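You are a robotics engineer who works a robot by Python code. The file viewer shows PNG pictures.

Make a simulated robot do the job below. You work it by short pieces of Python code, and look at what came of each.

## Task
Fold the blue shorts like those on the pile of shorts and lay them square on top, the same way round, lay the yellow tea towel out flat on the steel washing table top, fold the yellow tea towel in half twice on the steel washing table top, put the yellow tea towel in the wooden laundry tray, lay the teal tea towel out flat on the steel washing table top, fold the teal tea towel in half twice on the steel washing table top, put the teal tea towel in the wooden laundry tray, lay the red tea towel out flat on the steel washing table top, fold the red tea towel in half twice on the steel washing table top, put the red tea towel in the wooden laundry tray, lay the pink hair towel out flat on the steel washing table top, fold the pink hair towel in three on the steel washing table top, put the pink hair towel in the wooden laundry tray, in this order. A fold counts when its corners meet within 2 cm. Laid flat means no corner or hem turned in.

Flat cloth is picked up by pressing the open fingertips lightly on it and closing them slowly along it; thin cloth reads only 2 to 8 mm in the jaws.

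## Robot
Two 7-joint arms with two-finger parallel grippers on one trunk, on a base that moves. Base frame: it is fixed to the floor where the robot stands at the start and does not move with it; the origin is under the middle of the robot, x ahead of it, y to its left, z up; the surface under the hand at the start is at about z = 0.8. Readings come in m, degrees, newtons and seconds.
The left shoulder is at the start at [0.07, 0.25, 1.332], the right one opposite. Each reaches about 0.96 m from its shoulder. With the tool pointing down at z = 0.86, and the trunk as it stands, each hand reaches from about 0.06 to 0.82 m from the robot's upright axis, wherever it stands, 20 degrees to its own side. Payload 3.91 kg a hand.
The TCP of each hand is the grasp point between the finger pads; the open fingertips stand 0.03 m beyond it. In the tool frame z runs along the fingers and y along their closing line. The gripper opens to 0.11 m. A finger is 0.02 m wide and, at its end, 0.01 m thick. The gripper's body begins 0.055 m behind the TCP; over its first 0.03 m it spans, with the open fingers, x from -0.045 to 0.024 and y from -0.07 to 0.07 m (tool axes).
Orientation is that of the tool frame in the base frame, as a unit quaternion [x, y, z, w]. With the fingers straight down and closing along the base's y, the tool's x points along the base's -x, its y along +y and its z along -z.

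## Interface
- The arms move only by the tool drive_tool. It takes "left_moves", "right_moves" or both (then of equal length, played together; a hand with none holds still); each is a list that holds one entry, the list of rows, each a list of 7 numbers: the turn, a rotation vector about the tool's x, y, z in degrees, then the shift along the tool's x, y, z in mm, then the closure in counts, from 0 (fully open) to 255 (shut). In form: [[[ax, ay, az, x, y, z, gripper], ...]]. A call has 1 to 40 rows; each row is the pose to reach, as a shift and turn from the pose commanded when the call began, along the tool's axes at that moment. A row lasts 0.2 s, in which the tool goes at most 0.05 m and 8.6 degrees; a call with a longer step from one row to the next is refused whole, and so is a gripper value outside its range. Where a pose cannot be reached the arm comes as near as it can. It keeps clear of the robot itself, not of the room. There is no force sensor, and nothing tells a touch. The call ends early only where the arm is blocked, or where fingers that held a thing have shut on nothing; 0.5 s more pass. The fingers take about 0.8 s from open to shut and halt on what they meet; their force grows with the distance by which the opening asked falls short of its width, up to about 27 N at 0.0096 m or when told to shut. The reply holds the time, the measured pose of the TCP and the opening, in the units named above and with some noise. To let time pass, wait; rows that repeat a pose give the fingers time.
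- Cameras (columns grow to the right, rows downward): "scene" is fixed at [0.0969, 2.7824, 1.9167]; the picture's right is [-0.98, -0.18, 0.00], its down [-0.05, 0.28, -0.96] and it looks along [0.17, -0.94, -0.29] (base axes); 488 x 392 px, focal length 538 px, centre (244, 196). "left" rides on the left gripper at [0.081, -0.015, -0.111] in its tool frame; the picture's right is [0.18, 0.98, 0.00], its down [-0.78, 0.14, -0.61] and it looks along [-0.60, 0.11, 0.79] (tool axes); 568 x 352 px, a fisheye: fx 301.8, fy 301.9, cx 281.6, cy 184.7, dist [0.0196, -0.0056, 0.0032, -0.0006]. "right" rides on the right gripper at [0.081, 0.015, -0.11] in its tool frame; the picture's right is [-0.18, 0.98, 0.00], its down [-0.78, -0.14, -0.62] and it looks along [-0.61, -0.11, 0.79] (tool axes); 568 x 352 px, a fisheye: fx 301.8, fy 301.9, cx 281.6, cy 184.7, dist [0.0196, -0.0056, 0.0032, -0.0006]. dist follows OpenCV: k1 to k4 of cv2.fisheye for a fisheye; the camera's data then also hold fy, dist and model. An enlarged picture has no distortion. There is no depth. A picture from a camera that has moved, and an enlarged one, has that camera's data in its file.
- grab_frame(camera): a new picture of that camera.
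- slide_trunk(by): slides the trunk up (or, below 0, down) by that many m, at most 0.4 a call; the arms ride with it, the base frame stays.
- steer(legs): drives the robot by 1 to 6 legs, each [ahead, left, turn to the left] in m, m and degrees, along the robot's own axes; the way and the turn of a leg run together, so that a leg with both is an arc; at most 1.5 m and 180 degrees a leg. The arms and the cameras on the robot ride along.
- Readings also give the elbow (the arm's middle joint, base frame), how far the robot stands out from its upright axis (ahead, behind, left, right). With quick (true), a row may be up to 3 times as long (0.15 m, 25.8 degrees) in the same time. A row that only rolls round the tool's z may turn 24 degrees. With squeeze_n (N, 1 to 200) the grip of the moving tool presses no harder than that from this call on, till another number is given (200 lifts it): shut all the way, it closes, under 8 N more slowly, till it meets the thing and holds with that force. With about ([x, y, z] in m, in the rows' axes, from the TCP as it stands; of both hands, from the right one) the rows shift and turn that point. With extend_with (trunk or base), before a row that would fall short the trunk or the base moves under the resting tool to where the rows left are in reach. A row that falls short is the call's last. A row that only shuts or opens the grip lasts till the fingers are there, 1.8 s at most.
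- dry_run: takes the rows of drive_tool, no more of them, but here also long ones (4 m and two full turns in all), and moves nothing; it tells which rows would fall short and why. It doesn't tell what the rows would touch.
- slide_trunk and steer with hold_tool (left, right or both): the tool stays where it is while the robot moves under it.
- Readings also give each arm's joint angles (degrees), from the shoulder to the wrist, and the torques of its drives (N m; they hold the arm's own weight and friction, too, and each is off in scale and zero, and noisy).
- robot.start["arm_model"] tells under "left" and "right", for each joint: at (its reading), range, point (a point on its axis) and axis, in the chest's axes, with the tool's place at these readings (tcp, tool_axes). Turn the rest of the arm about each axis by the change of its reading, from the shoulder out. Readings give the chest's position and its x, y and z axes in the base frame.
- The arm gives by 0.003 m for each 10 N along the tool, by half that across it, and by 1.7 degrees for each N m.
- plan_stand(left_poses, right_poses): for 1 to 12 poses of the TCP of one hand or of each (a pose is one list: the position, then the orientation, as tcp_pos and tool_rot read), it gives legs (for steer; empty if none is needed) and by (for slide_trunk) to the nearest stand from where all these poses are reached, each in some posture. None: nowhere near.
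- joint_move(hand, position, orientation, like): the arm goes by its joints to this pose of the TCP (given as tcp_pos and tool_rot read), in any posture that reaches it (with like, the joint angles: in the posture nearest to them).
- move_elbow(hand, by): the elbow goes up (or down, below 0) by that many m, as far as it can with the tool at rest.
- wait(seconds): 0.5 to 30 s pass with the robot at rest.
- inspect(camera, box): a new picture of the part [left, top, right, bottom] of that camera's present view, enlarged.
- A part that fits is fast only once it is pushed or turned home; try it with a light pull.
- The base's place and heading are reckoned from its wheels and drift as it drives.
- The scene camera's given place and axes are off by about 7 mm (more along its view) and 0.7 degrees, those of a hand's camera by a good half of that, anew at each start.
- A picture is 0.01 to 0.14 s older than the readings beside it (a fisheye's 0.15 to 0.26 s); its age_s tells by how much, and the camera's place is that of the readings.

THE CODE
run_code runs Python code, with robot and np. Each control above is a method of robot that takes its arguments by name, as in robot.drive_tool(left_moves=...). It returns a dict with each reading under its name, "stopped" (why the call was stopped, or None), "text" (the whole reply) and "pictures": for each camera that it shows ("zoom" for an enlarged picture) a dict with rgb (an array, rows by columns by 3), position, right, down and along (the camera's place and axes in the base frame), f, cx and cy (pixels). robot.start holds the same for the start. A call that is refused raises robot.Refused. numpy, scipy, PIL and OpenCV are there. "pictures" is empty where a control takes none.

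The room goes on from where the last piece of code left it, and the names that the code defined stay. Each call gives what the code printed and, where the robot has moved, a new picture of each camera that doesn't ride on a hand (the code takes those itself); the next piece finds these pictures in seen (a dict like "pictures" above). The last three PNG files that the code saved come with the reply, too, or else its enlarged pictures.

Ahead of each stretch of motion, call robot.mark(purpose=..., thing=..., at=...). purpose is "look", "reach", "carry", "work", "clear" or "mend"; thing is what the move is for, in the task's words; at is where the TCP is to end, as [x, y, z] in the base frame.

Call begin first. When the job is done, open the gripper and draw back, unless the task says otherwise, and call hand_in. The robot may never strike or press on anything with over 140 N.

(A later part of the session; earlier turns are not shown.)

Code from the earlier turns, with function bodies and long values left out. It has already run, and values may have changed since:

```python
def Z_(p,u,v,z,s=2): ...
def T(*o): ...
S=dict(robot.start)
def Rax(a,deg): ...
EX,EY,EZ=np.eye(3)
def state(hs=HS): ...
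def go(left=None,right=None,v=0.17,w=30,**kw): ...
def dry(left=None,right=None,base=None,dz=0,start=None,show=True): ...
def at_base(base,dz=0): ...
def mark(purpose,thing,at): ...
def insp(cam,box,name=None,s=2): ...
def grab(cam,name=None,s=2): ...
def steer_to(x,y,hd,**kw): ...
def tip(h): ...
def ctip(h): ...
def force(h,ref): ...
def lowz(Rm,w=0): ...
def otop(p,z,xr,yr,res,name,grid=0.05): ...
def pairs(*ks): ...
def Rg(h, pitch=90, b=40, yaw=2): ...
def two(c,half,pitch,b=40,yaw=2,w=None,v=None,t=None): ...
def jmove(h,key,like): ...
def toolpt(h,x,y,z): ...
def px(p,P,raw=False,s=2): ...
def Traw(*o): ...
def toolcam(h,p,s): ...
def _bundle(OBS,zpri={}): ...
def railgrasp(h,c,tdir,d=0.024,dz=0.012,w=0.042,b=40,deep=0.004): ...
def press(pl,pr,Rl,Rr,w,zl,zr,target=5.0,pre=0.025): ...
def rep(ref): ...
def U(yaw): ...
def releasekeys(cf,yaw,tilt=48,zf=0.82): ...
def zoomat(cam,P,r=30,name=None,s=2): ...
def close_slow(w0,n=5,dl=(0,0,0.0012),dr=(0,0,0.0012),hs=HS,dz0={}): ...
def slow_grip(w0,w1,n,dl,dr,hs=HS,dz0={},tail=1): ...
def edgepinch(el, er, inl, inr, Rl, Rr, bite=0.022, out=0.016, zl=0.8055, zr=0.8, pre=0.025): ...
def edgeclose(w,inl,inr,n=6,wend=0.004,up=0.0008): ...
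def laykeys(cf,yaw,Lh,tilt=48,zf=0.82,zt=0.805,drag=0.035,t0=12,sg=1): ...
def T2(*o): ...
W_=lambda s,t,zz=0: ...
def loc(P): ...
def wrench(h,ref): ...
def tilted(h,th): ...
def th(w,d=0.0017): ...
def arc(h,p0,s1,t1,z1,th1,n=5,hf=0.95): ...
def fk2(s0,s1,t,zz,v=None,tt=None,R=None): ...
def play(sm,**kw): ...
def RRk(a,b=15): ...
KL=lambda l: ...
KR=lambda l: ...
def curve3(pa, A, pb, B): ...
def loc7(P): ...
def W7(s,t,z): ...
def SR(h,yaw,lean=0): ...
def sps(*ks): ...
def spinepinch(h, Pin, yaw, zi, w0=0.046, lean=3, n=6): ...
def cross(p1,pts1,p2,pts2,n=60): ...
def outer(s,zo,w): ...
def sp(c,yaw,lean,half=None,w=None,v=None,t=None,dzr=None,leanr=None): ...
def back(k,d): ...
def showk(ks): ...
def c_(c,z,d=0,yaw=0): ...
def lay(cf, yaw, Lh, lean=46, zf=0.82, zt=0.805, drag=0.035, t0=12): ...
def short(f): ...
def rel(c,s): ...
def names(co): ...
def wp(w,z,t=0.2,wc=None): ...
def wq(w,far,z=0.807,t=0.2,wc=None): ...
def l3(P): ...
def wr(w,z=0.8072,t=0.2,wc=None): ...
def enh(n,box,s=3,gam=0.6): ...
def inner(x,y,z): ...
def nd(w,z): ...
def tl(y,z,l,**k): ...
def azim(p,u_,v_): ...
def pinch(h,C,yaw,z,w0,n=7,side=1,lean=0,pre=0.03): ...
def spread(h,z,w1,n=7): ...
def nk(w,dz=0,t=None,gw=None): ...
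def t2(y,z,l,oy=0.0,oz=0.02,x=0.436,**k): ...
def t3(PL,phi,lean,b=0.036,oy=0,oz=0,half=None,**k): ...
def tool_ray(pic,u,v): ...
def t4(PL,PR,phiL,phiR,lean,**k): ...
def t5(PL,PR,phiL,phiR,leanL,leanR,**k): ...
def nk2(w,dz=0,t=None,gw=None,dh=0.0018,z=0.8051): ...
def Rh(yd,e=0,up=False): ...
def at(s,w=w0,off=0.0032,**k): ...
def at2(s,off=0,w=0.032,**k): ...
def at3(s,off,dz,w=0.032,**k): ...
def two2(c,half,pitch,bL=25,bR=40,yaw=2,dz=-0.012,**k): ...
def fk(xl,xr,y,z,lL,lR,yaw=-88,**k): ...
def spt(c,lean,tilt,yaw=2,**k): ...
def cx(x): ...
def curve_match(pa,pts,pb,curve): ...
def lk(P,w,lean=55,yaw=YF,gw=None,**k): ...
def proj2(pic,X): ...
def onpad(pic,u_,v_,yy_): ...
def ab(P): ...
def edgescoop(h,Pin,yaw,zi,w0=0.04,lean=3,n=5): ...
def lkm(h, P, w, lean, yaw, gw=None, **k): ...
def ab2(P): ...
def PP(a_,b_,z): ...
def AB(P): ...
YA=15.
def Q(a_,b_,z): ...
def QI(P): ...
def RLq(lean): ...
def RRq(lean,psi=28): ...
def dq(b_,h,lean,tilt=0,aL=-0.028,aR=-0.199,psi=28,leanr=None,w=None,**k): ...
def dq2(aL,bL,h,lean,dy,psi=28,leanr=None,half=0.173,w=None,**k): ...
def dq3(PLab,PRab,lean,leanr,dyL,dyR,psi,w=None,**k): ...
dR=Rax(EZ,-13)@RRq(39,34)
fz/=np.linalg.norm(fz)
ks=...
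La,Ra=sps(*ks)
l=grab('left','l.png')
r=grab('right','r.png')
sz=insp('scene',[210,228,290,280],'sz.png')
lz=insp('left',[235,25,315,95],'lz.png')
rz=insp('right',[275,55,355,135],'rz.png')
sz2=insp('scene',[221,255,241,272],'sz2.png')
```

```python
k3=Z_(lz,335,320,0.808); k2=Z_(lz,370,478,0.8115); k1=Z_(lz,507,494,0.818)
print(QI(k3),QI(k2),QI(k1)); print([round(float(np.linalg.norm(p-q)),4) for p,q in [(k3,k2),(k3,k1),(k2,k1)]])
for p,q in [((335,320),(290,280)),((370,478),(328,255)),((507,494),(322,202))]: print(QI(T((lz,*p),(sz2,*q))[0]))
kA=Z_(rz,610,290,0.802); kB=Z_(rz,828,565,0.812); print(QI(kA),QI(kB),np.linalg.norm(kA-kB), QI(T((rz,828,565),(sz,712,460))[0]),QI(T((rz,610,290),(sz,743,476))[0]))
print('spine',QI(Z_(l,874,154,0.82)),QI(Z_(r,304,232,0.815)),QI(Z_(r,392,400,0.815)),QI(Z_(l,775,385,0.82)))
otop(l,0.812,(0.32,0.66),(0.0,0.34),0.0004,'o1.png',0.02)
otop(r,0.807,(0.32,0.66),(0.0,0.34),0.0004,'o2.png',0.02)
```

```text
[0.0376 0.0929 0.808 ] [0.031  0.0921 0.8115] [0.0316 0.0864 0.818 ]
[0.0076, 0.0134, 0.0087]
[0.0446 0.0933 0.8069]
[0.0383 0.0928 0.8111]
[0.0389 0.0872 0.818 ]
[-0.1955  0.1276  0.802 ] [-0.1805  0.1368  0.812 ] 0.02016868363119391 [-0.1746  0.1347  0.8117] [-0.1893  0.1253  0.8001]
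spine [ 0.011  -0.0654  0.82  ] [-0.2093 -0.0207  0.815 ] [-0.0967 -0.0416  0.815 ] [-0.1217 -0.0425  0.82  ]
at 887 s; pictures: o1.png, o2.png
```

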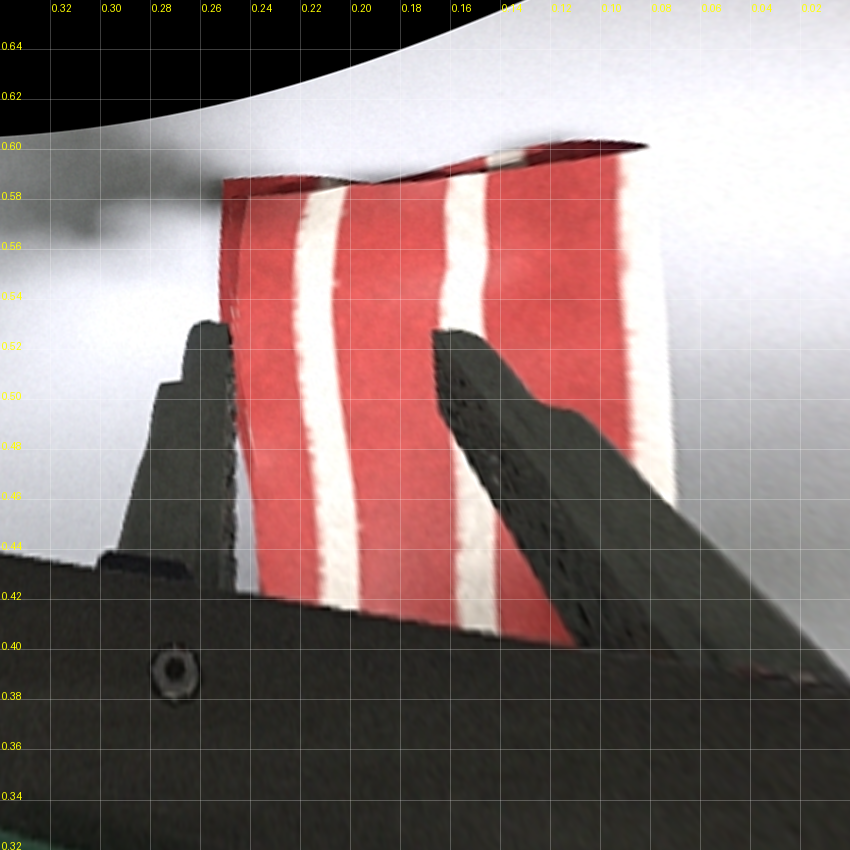

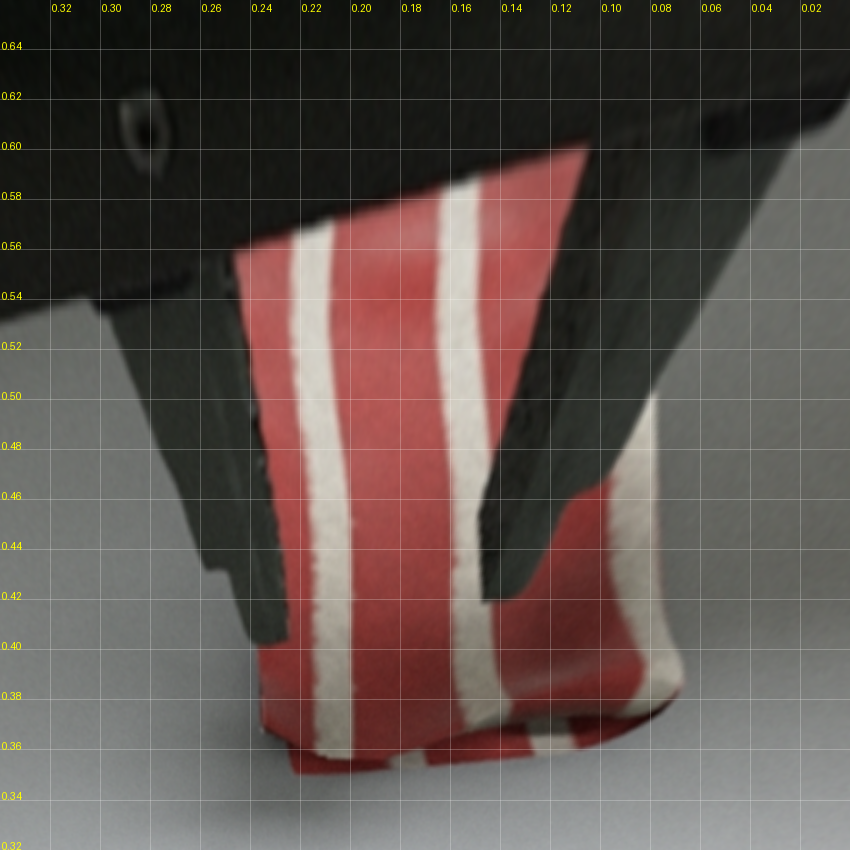

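```python
YS=-87.
PinL=np.array([0.560,0.123]); PinR=np.array([0.429,0.119])
ksL,clL=edgescoop('left',PinL,YS,0.8076,w0=0.056,lean=4,n=6)
ksR,clR=edgescoop('right',PinR,YS,0.8012,w0=0.056,lean=5,n=6)
def pre(k,dz,t):
    k=dict(k); k['p']=k['p']+EZ*dz; k['t']=t; return k
Lk=[pre(ksL[0],0.02,1.2)]; Rk=[pre(ksR[0],0.025,1.2)]
d_=dry(Lk+ksL[1:]+clL,Rk+ksR[1:]+clR,show=True)
HF=0.0655; DZ=-0.006
def tl2(y,z,l,xc=0.445,**k): return sp([xc-(y+0.45)*0.035,y,z],-88,l,**k)
for base in [(-0.02,-0.28,-10),(-0.02,-0.28,-18),(-0.02,-0.28,-25)]:
    ks=[tl2(-0.35,1.07,0),tl2(-0.36,0.95,-15),tl2(-0.43,0.915,-28),tl2(-0.495,0.858,-38),tl2(-0.53,0.9,-30)]
    La,Ra=sps(*ks)
    d_=dry(list(La),list(Ra),base=base,start=at_base(base),show=False); print(base,d_['text'][:300])
```

```text
19 rows: every row is in reach
(-0.02, -0.28, -10) left hand would fall short: row 15, 16, 17 (row 15: joint 2 at its end (1 is at the shoulder); short by 0.016 m and 2.0 degrees; no clear posture reaches the last pose from here; it does with the base 0.0 m ahead and -0.1 to the left; it does with the tool turned by [-8.0, -11.0, -5.0] degrees about
(-0.02, -0.28, -18) every row is in reach
(-0.02, -0.28, -25) every row is in reach
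at 887 s; pictures: scene
```

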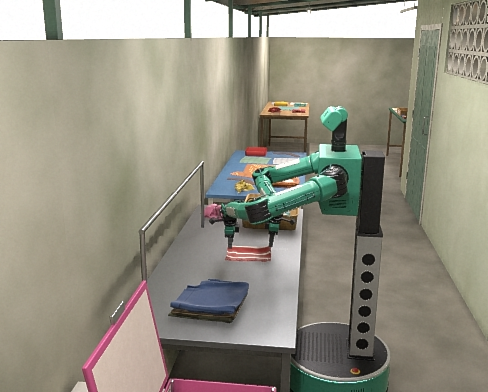

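```python
mark('reach','red tea towel',[0.56,0.095,0.81])
r_=go(Lk,Rk)
state()
l=grab('left','l.png'); r=grab('right','r.png')
sz=insp('scene',[210,228,290,280],'sz.png')
```

```text
left p [0.5617 0.0921 0.8773] dev mm [ 0.1 -0.9  0.1] rot 0.2 w 0.0562 q [  78.    6. -105.   78.   80.  -76. -104.] elb [0.45 0.4  1.19]
right p [0.4304 0.0884 0.8756] dev mm [-0.2  0.   0.4] rot 0.2 w 0.0558 q [  71.   28. -102.  112.   66.  -73.   87.] elb [ 0.42 -0.29  1.15]
t 889.4 chest [0.0004, 0.1191, 1.2743] base [-0.0049, 0.1216, 1.0]
at 889 s; pictures: scene, l.png, r.png, sz.png
```

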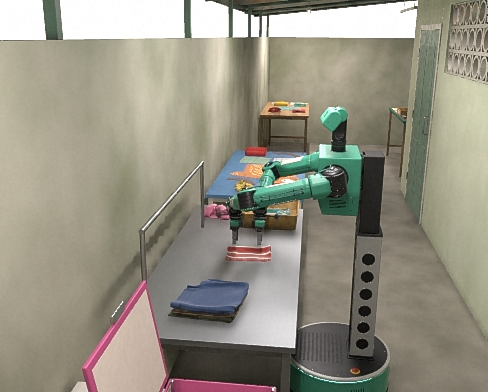

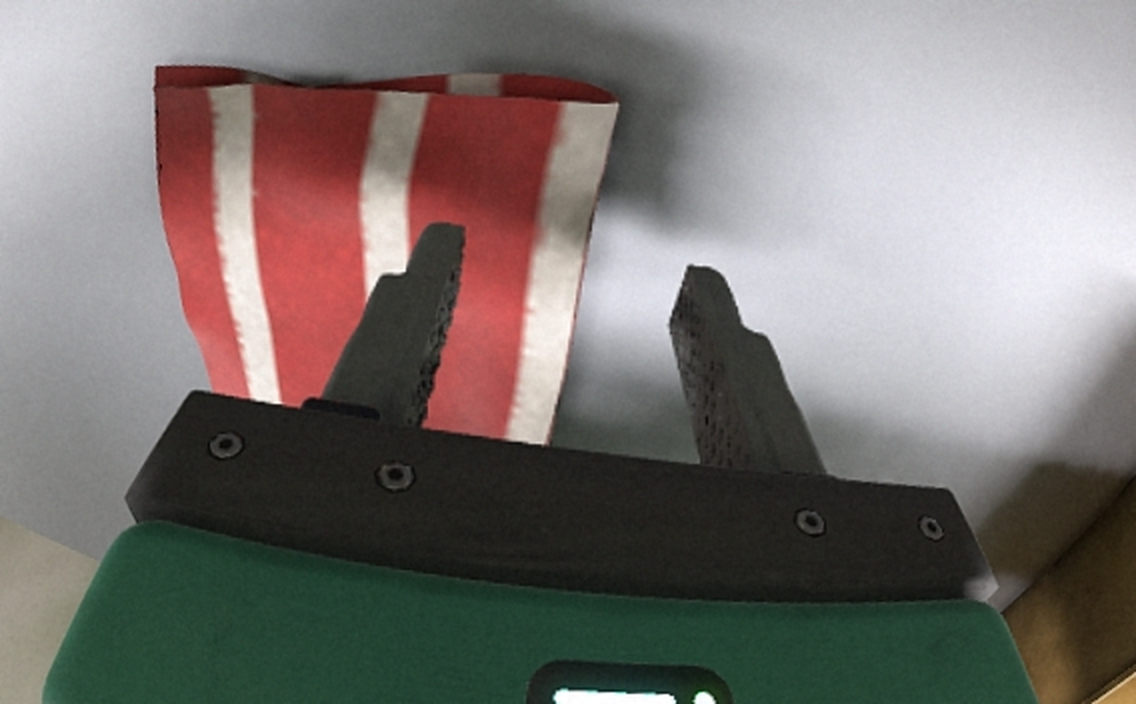

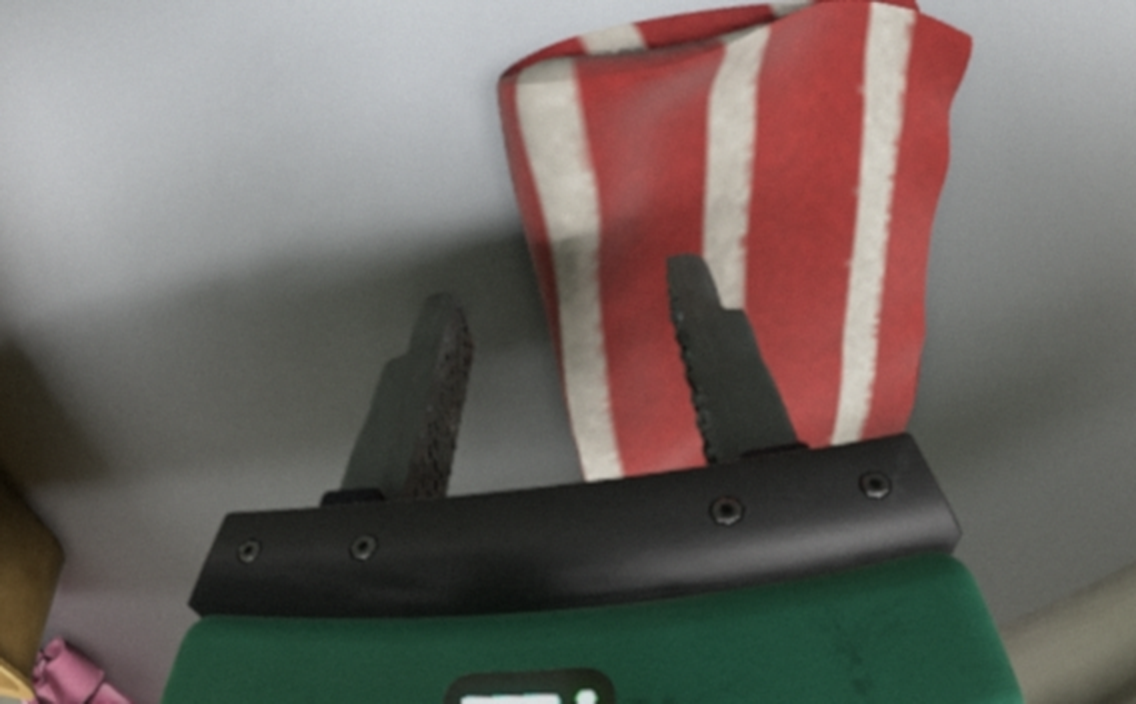

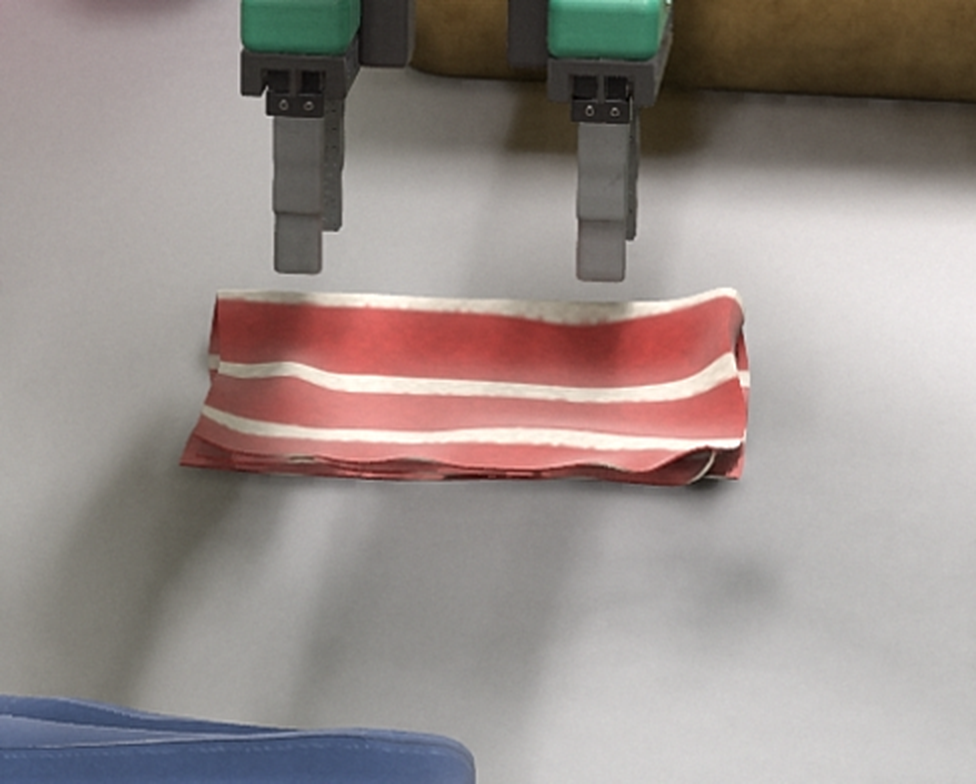

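```python
print(Z_(l,618,103,0.82),Z_(l,597,200,0.82),Z_(l,566,370,0.82)); print(Z_(r,499,85,0.812),Z_(r,522,220,0.81),Z_(r,550,325,0.81),Z_(r,582,480,0.81))
sL=Z_(l,594,225,0.82)[1]; sR=Z_(r,540,280,0.81)[1]; print(sL,sR)
PinL=np.array([0.560,sL+0.041]); PinR=np.array([0.429,sR+0.040])
ksL,clL=edgescoop('left',PinL,YS,0.8076,w0=0.056,lean=4,n=6)
ksR,clR=edgescoop('right',PinR,YS,0.8012,w0=0.056,lean=5,n=6)
if abs(sL-0.082)<0.008 and abs(sR-0.079)<0.008:
    mark('reach','red tea towel',[0.56,PinL[1],0.81])
    r_=go(ksL[1:]+clL,ksR[1:]+clR)
    state()
    l=grab('left','l.png'); r=grab('right','r.png')
    sz=insp('scene',[210,228,290,280],'sz.png')
```

```text
[0.6014 0.0932 0.82  ] [0.572  0.0916 0.82  ] [0.5094 0.0862 0.82  ]
[0.3749 0.0818 0.812 ] [0.4193 0.0814 0.81  ] [0.4605 0.0846 0.81  ] [0.5431 0.0869 0.81  ]
0.09043579694435569 0.08383171591095362
at 889 s; pictures: none, as the robot has not moved
```

```python
mark('reach','red tea towel',[0.56,PinL[1],0.81])
r_=go(ksL+clL,ksR+clR)
state()
l=grab('left','l.png'); r=grab('right','r.png')
sz=insp('scene',[210,228,290,280],'sz.png')
```

```text
left p [0.5599 0.1264 0.8396] dev mm [-0.3 -1.   1.6] rot 0.1 w 0.0144 q [  76.    9. -107.   78.   78.  -72. -105.] elb [0.44 0.43 1.17]
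right p [0.4296 0.1199 0.833 ] dev mm [0.3 0.7 1.5] rot 0.5 w 0.0051 q [  67.   23. -103.  105.   63.  -70.   88.] elb [ 0.42 -0.26  1.13]
t 892.8 chest [-0.0002, 0.119, 1.2743] base [-0.0049, 0.1216, 1.0]
at 893 s; pictures: scene, l.png, r.png, sz.png
```

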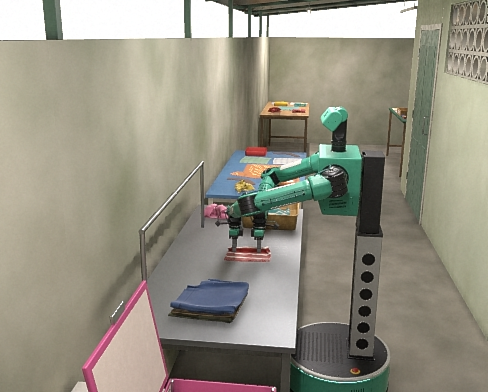

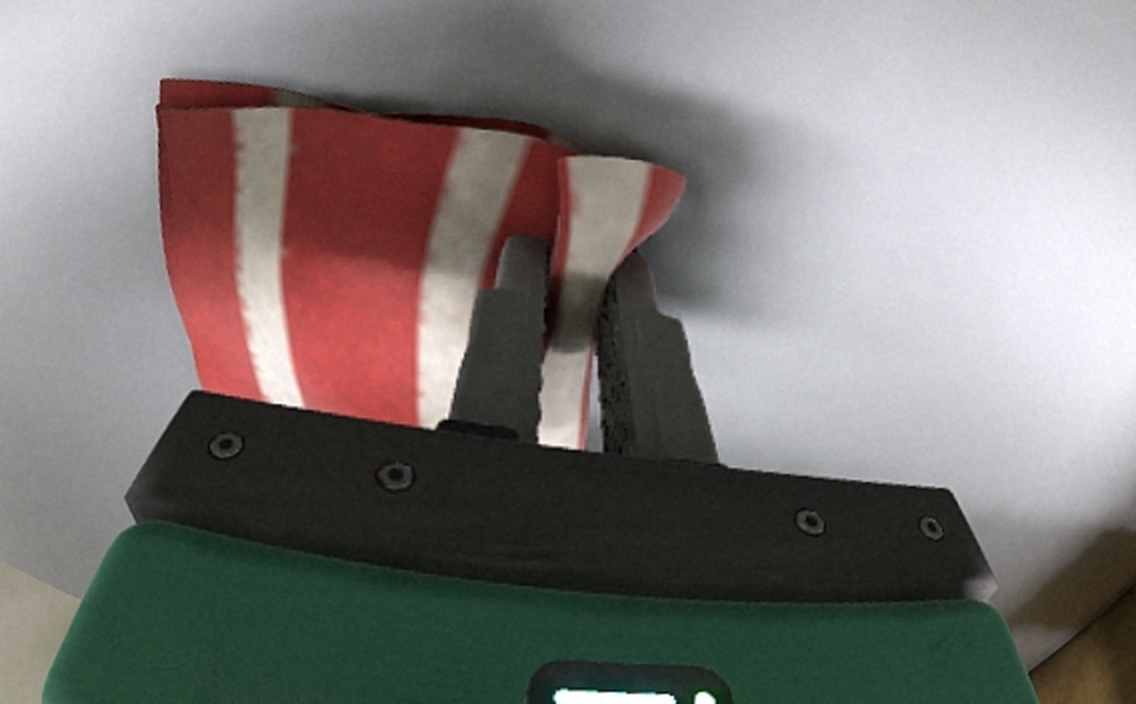

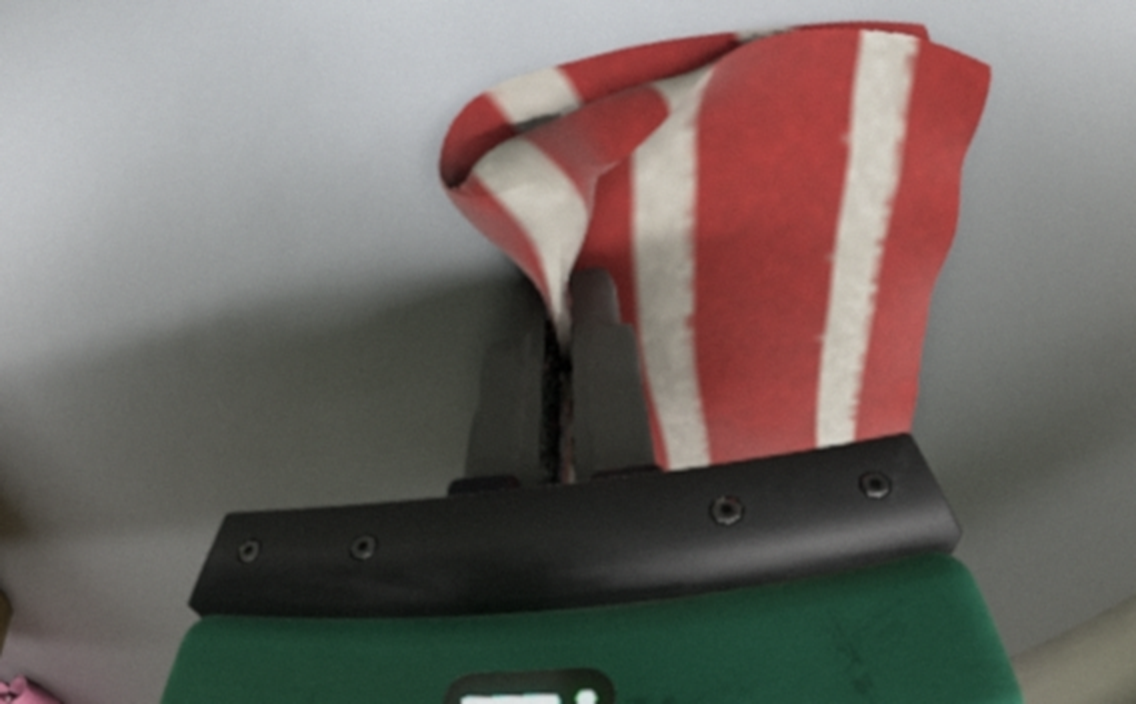

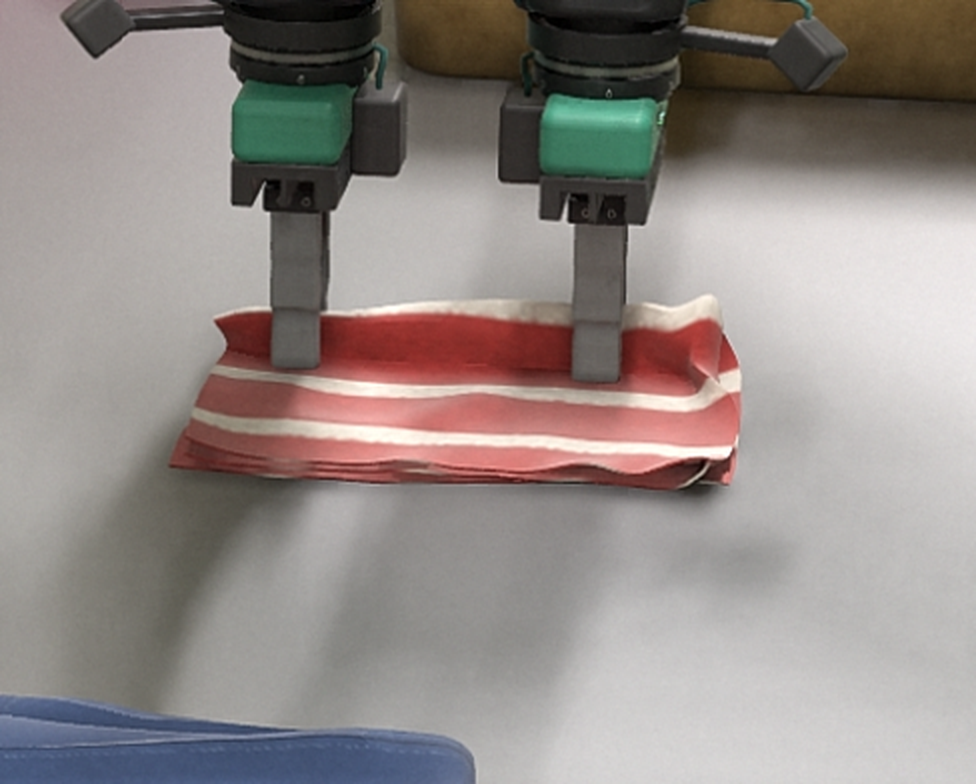

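```python
pL=ctip('left'); pR=ctip('right'); c0=(pL+pR)/2; HF=float(np.linalg.norm((pL-pR)[:2])/2); yw0=np.degrees(np.arctan2(*(pL-pR)[1::-1]))-90; print(HF,yw0,c0)
HD=-20.
b0=np.array(S['robot x, y, heading']); print(b0)
tgt=np.array([0.445+0.02,-0.345+0.28,0]); relb=Rax(EZ,-HD+b0[2])@tgt; cW=np.array([b0[0],b0[1],0])+relb; print(cW)
ywW=-88-HD+b0[2]
ks=[sp([c0[0],c0[1]+0.003,0.835],yw0,-8,t=0.6),sp([c0[0]-0.005,c0[1]+0.035,0.90],yw0+2,-10,t=0.8),sp([c0[0]-0.02,c0[1]+0.075,0.97],yw0+8,-4,t=0.6),sp([cW[0],cW[1],1.07],ywW,0,t=1.0)]
La,Ra=sps(*ks)
d_=dry(list(La),list(Ra),show=True)
if 'every row' in d_['text']:
    mark('carry','red tea towel',[cW[0],cW[1],1.07])
    r_=go(list(La),list(Ra))
    state()
    l=grab('left','l.png'); r=grab('right','r.png')
    sz=insp('scene',[205,180,305,260],'sz.png')
```

```text
0.0656102546260159 -86.67791289800357 [0.4946 0.1256 0.8049]
[-0.0049  0.1216  1.    ]
[0.4525 0.2276 0.    ]
15 rows: every row is in reach
left p [0.5121 0.2523 1.1005] dev mm [-0.8 -0.9  0.5] rot 0.2 w 0.014 q [ 96.  35. -96. 109.  94. -86. -85.] elb [0.39 0.59 1.31]
right p [0.3912 0.2027 1.0945] dev mm [-0.9  0.8  0.5] rot 0.2 w 0.0047 q [ 89.  10. -88. 112.  90. -92.  81.] elb [ 0.47 -0.17  1.27]
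t 897.0 chest [0.0002, 0.1207, 1.2769] base [-0.0049, 0.1216, 1.0]
at 898 s; pictures: scene, l.png, r.png, sz.png
```

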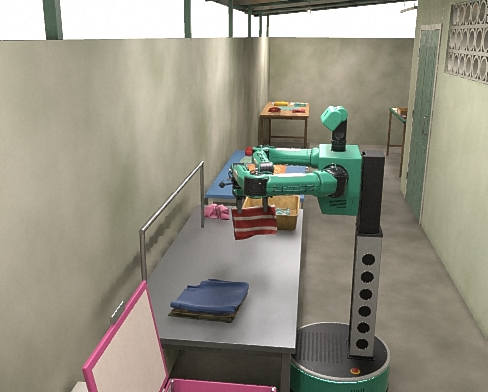

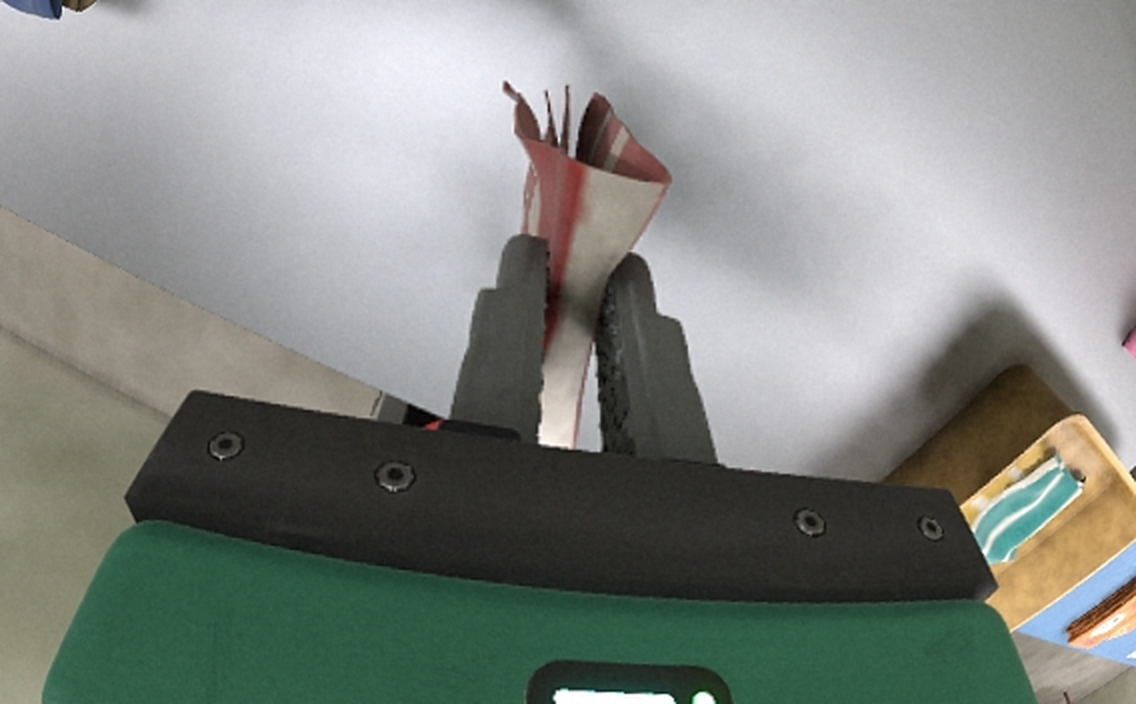

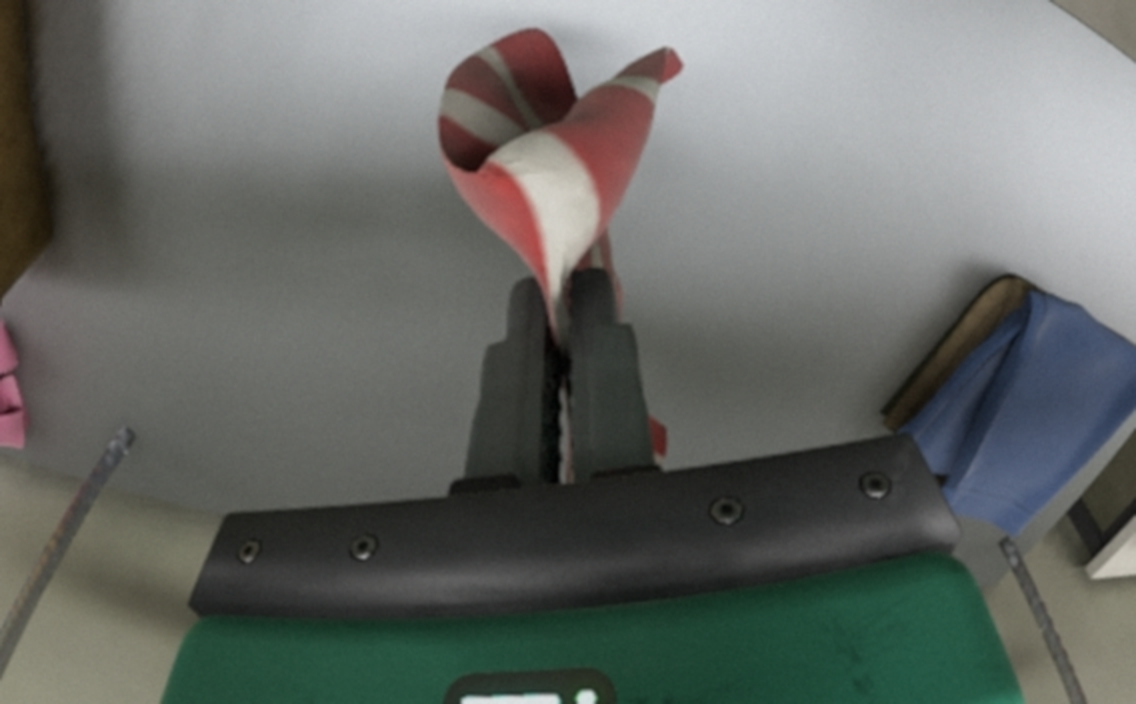

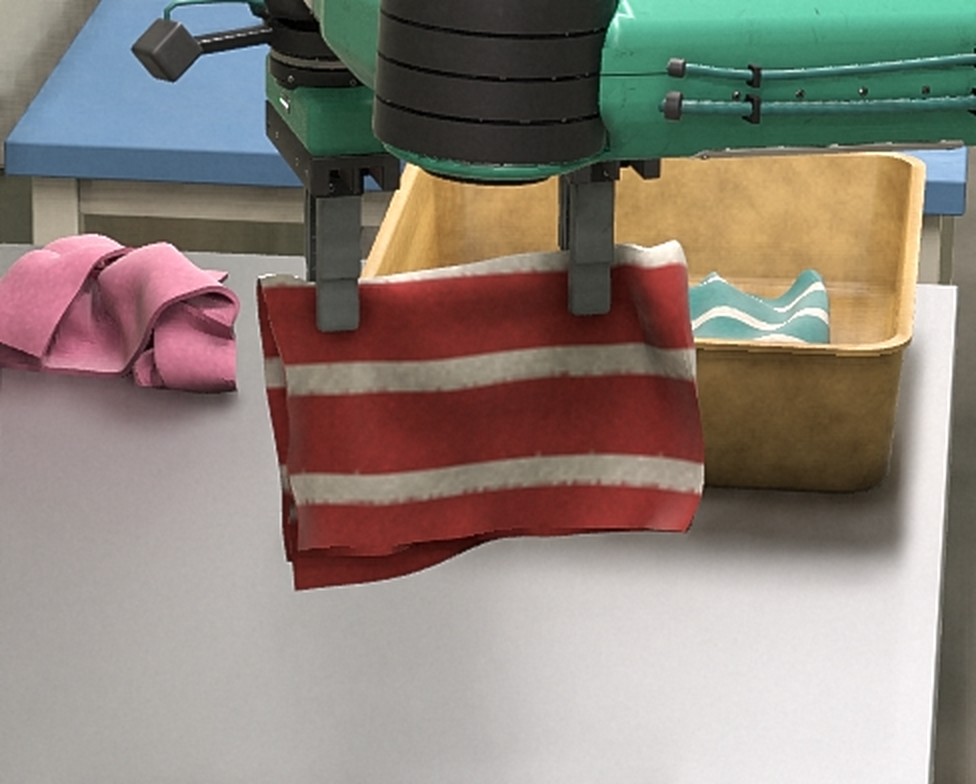

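```python
lz=insp('left',[240,25,345,130],'lz.png')
sz2=insp('scene',[226,222,252,246],'sz2.png')
rz=insp('right',[200,0,360,150],'rz.png')
```

```text
at 898 s; pictures: lz.png, sz2.png, rz.png
```

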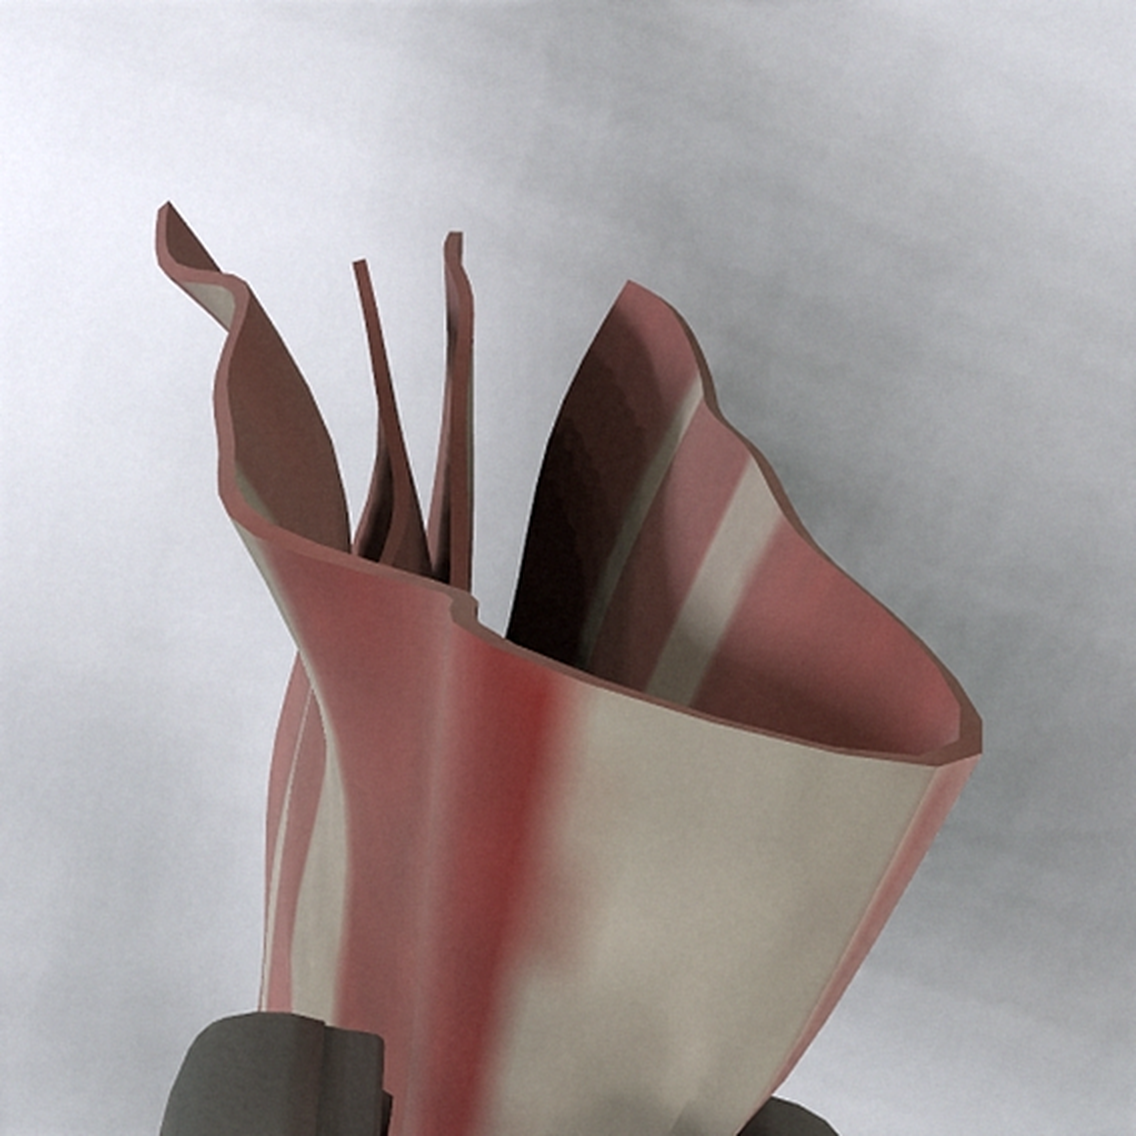

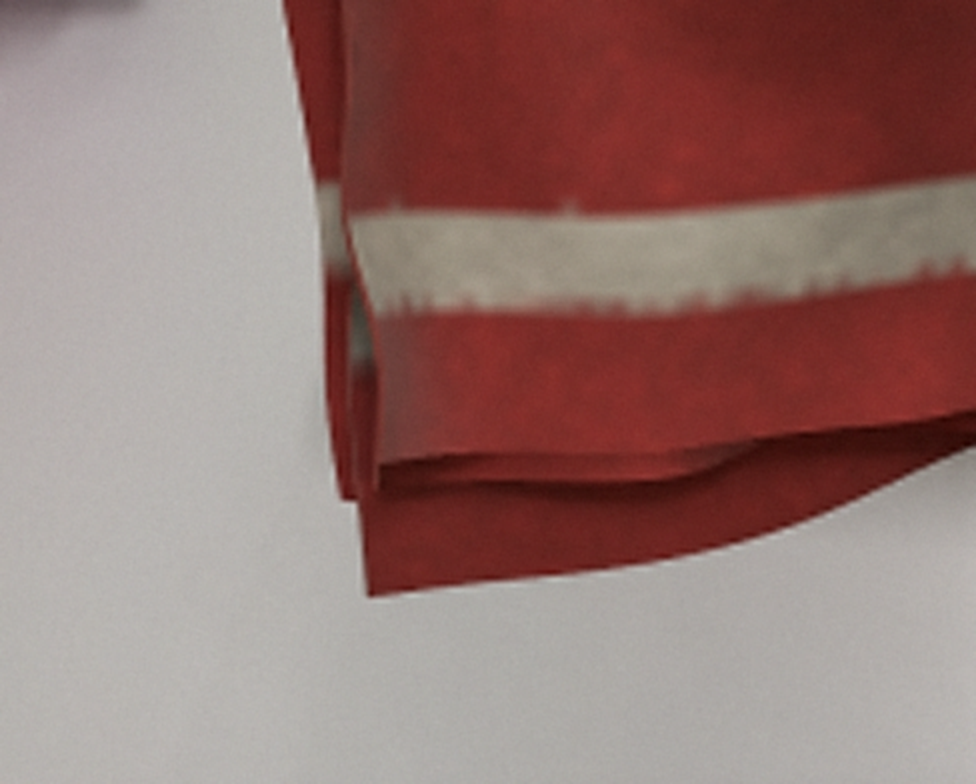

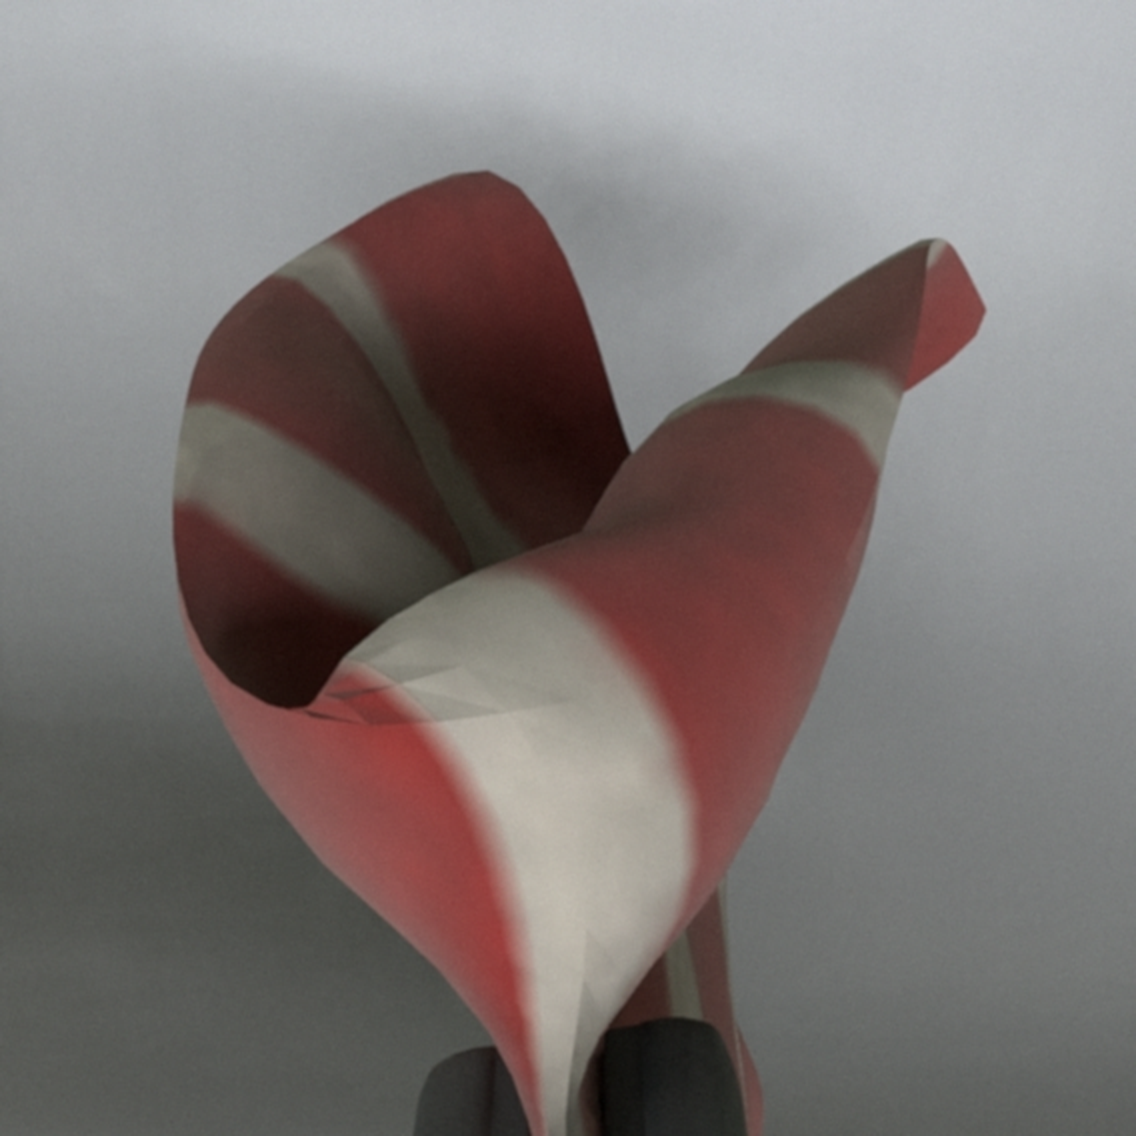

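```python
tL=ctip('left'); dA=U(ywW+90); dB=U(ywW+180)
def HI(P): d=P-tL; return np.round([d@dA,d@dB,d[2]],4)
for nm,p,q in [('L1',(165,203),(379,465)),('L2',(360,261),(377,490)),('L3',(455,232),(368,597)),('L4',(628,281),(341,498))]:
    P,e_=T((lz,*p),(sz2,*q)); print(nm,HI(P),e_)
print('tip via scene',HI(T((l,578,245),(sz,338,331))[0]))
print('B',HI(T((rz,940,240),(sz,688,530))[0]))
```

```text
L1 [ 0.0299  0.0297 -0.1133] [0.0074, 0.0074]
L2 [ 0.0263  0.0135 -0.1238] [0.0075, 0.0075]
L3 [ 0.0259  0.0051 -0.1452] [0.0076, 0.0076]
L4 [ 0.0267 -0.0104 -0.1342] [0.0075, 0.0075]
tip via scene [ 0.0066 -0.0003 -0.0062]
B [-0.1722  0.0501 -0.1156]
at 898 s; pictures: none, as the robot has not moved
```

```python
mark('carry','red tea towel',[0.51,-0.345,1.07])
steer_to(-0.02,-0.28,HD)
state()
l=grab('left','l.png'); r=grab('right','r.png')
sz=insp('scene',[220,160,310,240],'sz.png')
```

```text
left p [ 0.5224 -0.3563  1.1   ] dev mm [0. 0. 0.] rot 0.0 w 0.014 q [ 96.  35. -96. 109.  94. -86. -85.] elb [0.53 0.01 1.31]
right p [ 0.3911 -0.3589  1.0944] dev mm [0. 0. 0.] rot 0.0 w 0.0047 q [ 89.  10. -88. 112.  90. -92.  82.] elb [ 0.33 -0.73  1.27]
t 900.7 chest [-0.0041, -0.2893, 1.2769] base [-0.0104, -0.2883, -20.0]
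at 904 s; pictures: scene, l.png, r.png, sz.png
```

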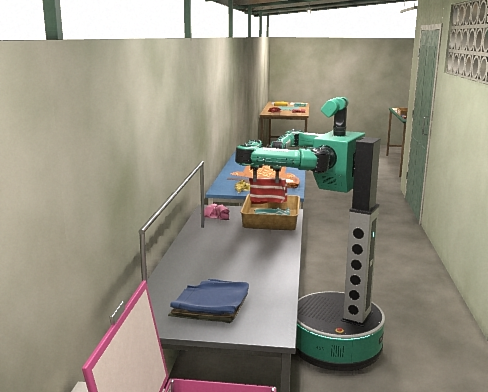

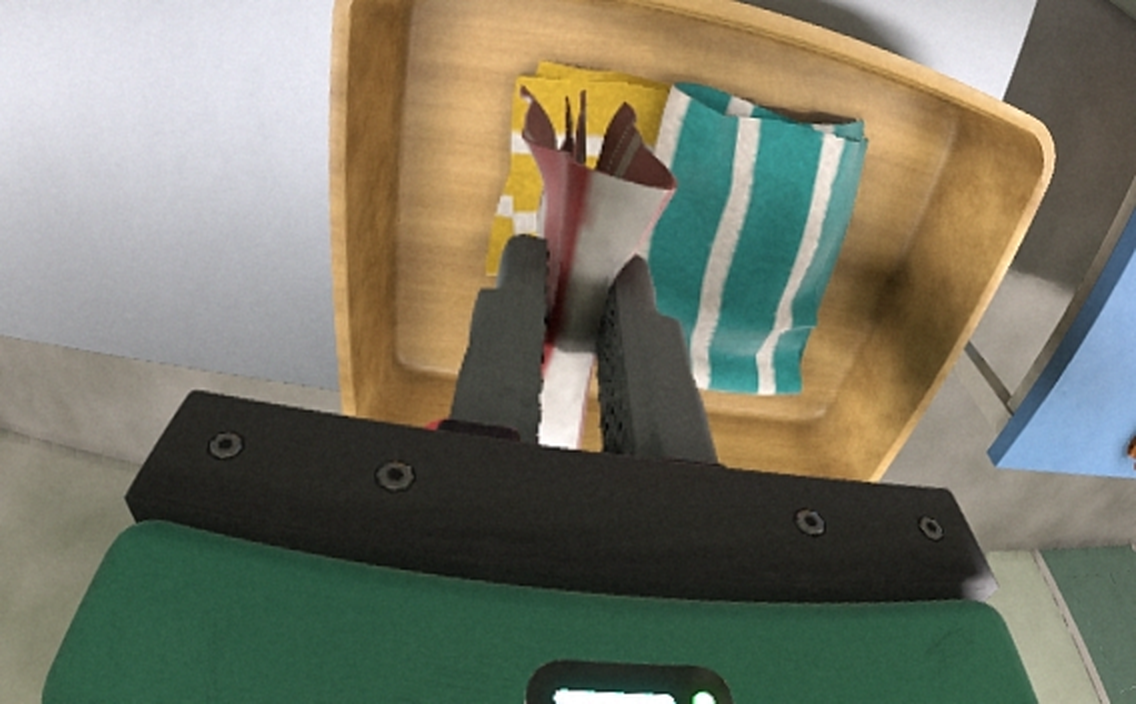

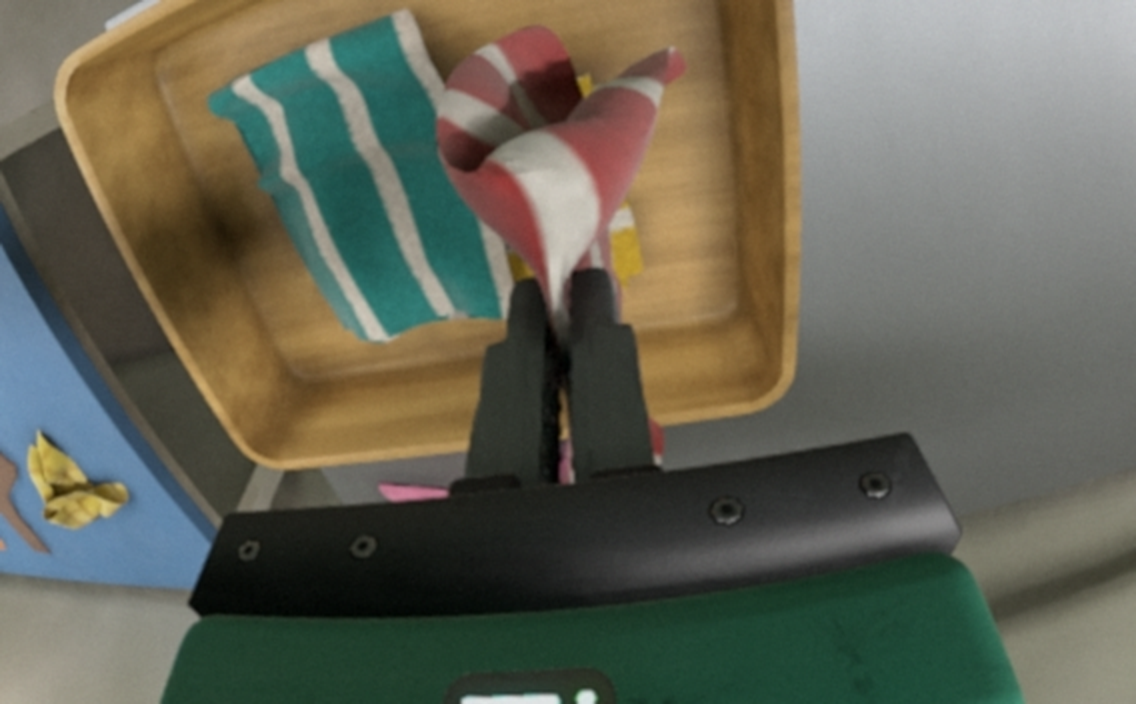

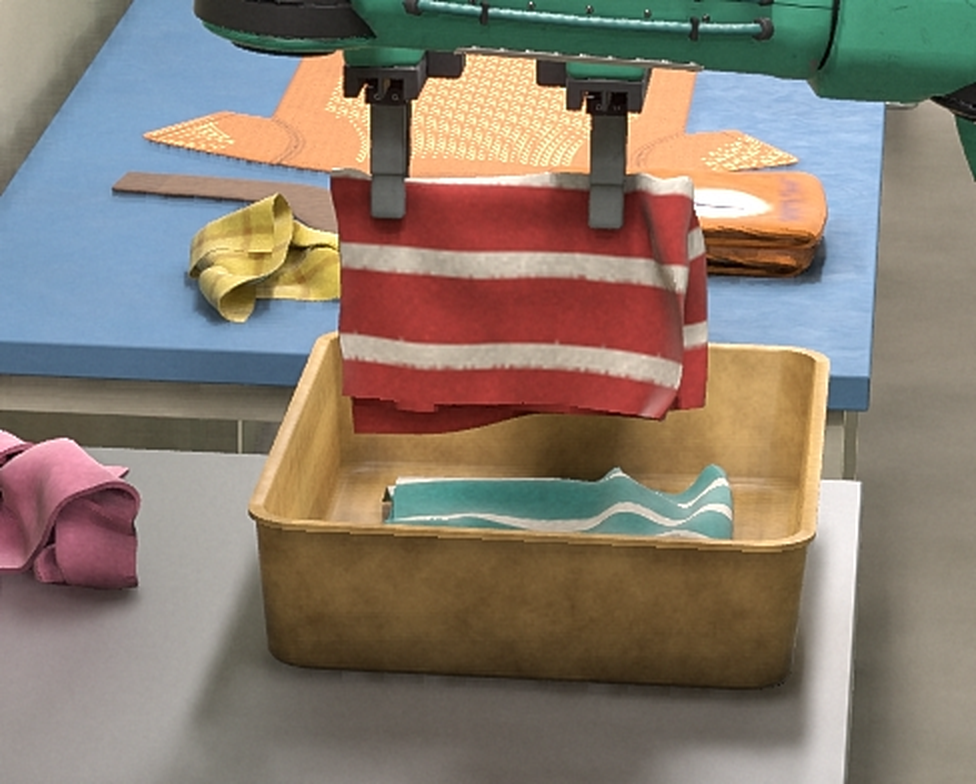

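```python
print('rim far-y corner',T((l,1045,135),(r,268,462)),'rim near-y far',T((l,345,-20),(r,785,390)) if False else '',Z_(r,790,385,0.9))
for nm,uv,z in [('floor c1',(955,110),0.813),('floor c2',(825,412),0.813),('floor c3',(398,362),0.813),('floor c4',(412,8),0.813),('rim -y',(1052,160),0.905),('rim -y',(880,480),0.905),('rim +y',(340,30),0.905),('rim +y',(345,400),0.905),('rim far',(800,20),0.905),('yel c',(540,62),0.816),('yel c top',(517,77),0.824),('yel near',(485,275),0.82),('teal spine hem',(678,84),0.84),('teal corner',(864,122),0.82),('teal closed',(800,393),0.825),('teal spine closed',(700,388),0.83)]:
    print(nm,Z_(l,*uv,z))
print(T((l,678,84),(r,505,318)),T((l,864,122),(r,365,340)),T((l,517,77),(r,643,273)))
otop(l,0.825,(0.22,0.66),(-0.70,-0.2),0.0005,'o1.png',0.02)
otop(r,0.82,(0.22,0.66),(-0.70,-0.2),0.0005,'o2.png',0.02)
TR_L,TR_R=l,r
lz=insp('left',[245,15,445,110],'lz.png')
```

```text
rim far-y corner (array([ 0.6015, -0.6379,  0.9023]), [0.0021, 0.0021]) rim near-y far  [ 0.5779 -0.2318  0.9   ]
floor c1 [ 0.587  -0.6327  0.813 ]
floor c2 [ 0.295  -0.6525  0.813 ]
floor c3 [ 0.273  -0.2646  0.813 ]
floor c4 [ 0.554  -0.2516  0.813 ]
rim -y [ 0.5896 -0.6535  0.905 ]
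rim -y [ 0.3039 -0.6712  0.905 ]
rim +y [ 0.5488 -0.2369  0.905 ]
rim +y [ 0.3065 -0.2453  0.905 ]
rim far [ 0.6011 -0.4575  0.905 ]
yel c [ 0.5321 -0.3377  0.816 ]
yel c top [ 0.5212 -0.3256  0.824 ]
yel near [ 0.3734 -0.327   0.82  ]
teal spine hem [ 0.5413 -0.4212  0.84  ]
teal corner [ 0.5524 -0.5594  0.82  ]
teal closed [ 0.3201 -0.6078  0.825 ]
teal spine closed [ 0.3111 -0.5142  0.83  ]
(array([ 0.5401, -0.4258,  0.8319]), [0.0027, 0.0027]) (array([ 0.5524, -0.5545,  0.8197]), [0.0044, 0.0044]) (array([ 0.5212, -0.3245,  0.8243]), [0.0011, 0.0011])
at 904 s; pictures: o1.png, o2.png, lz.png
```

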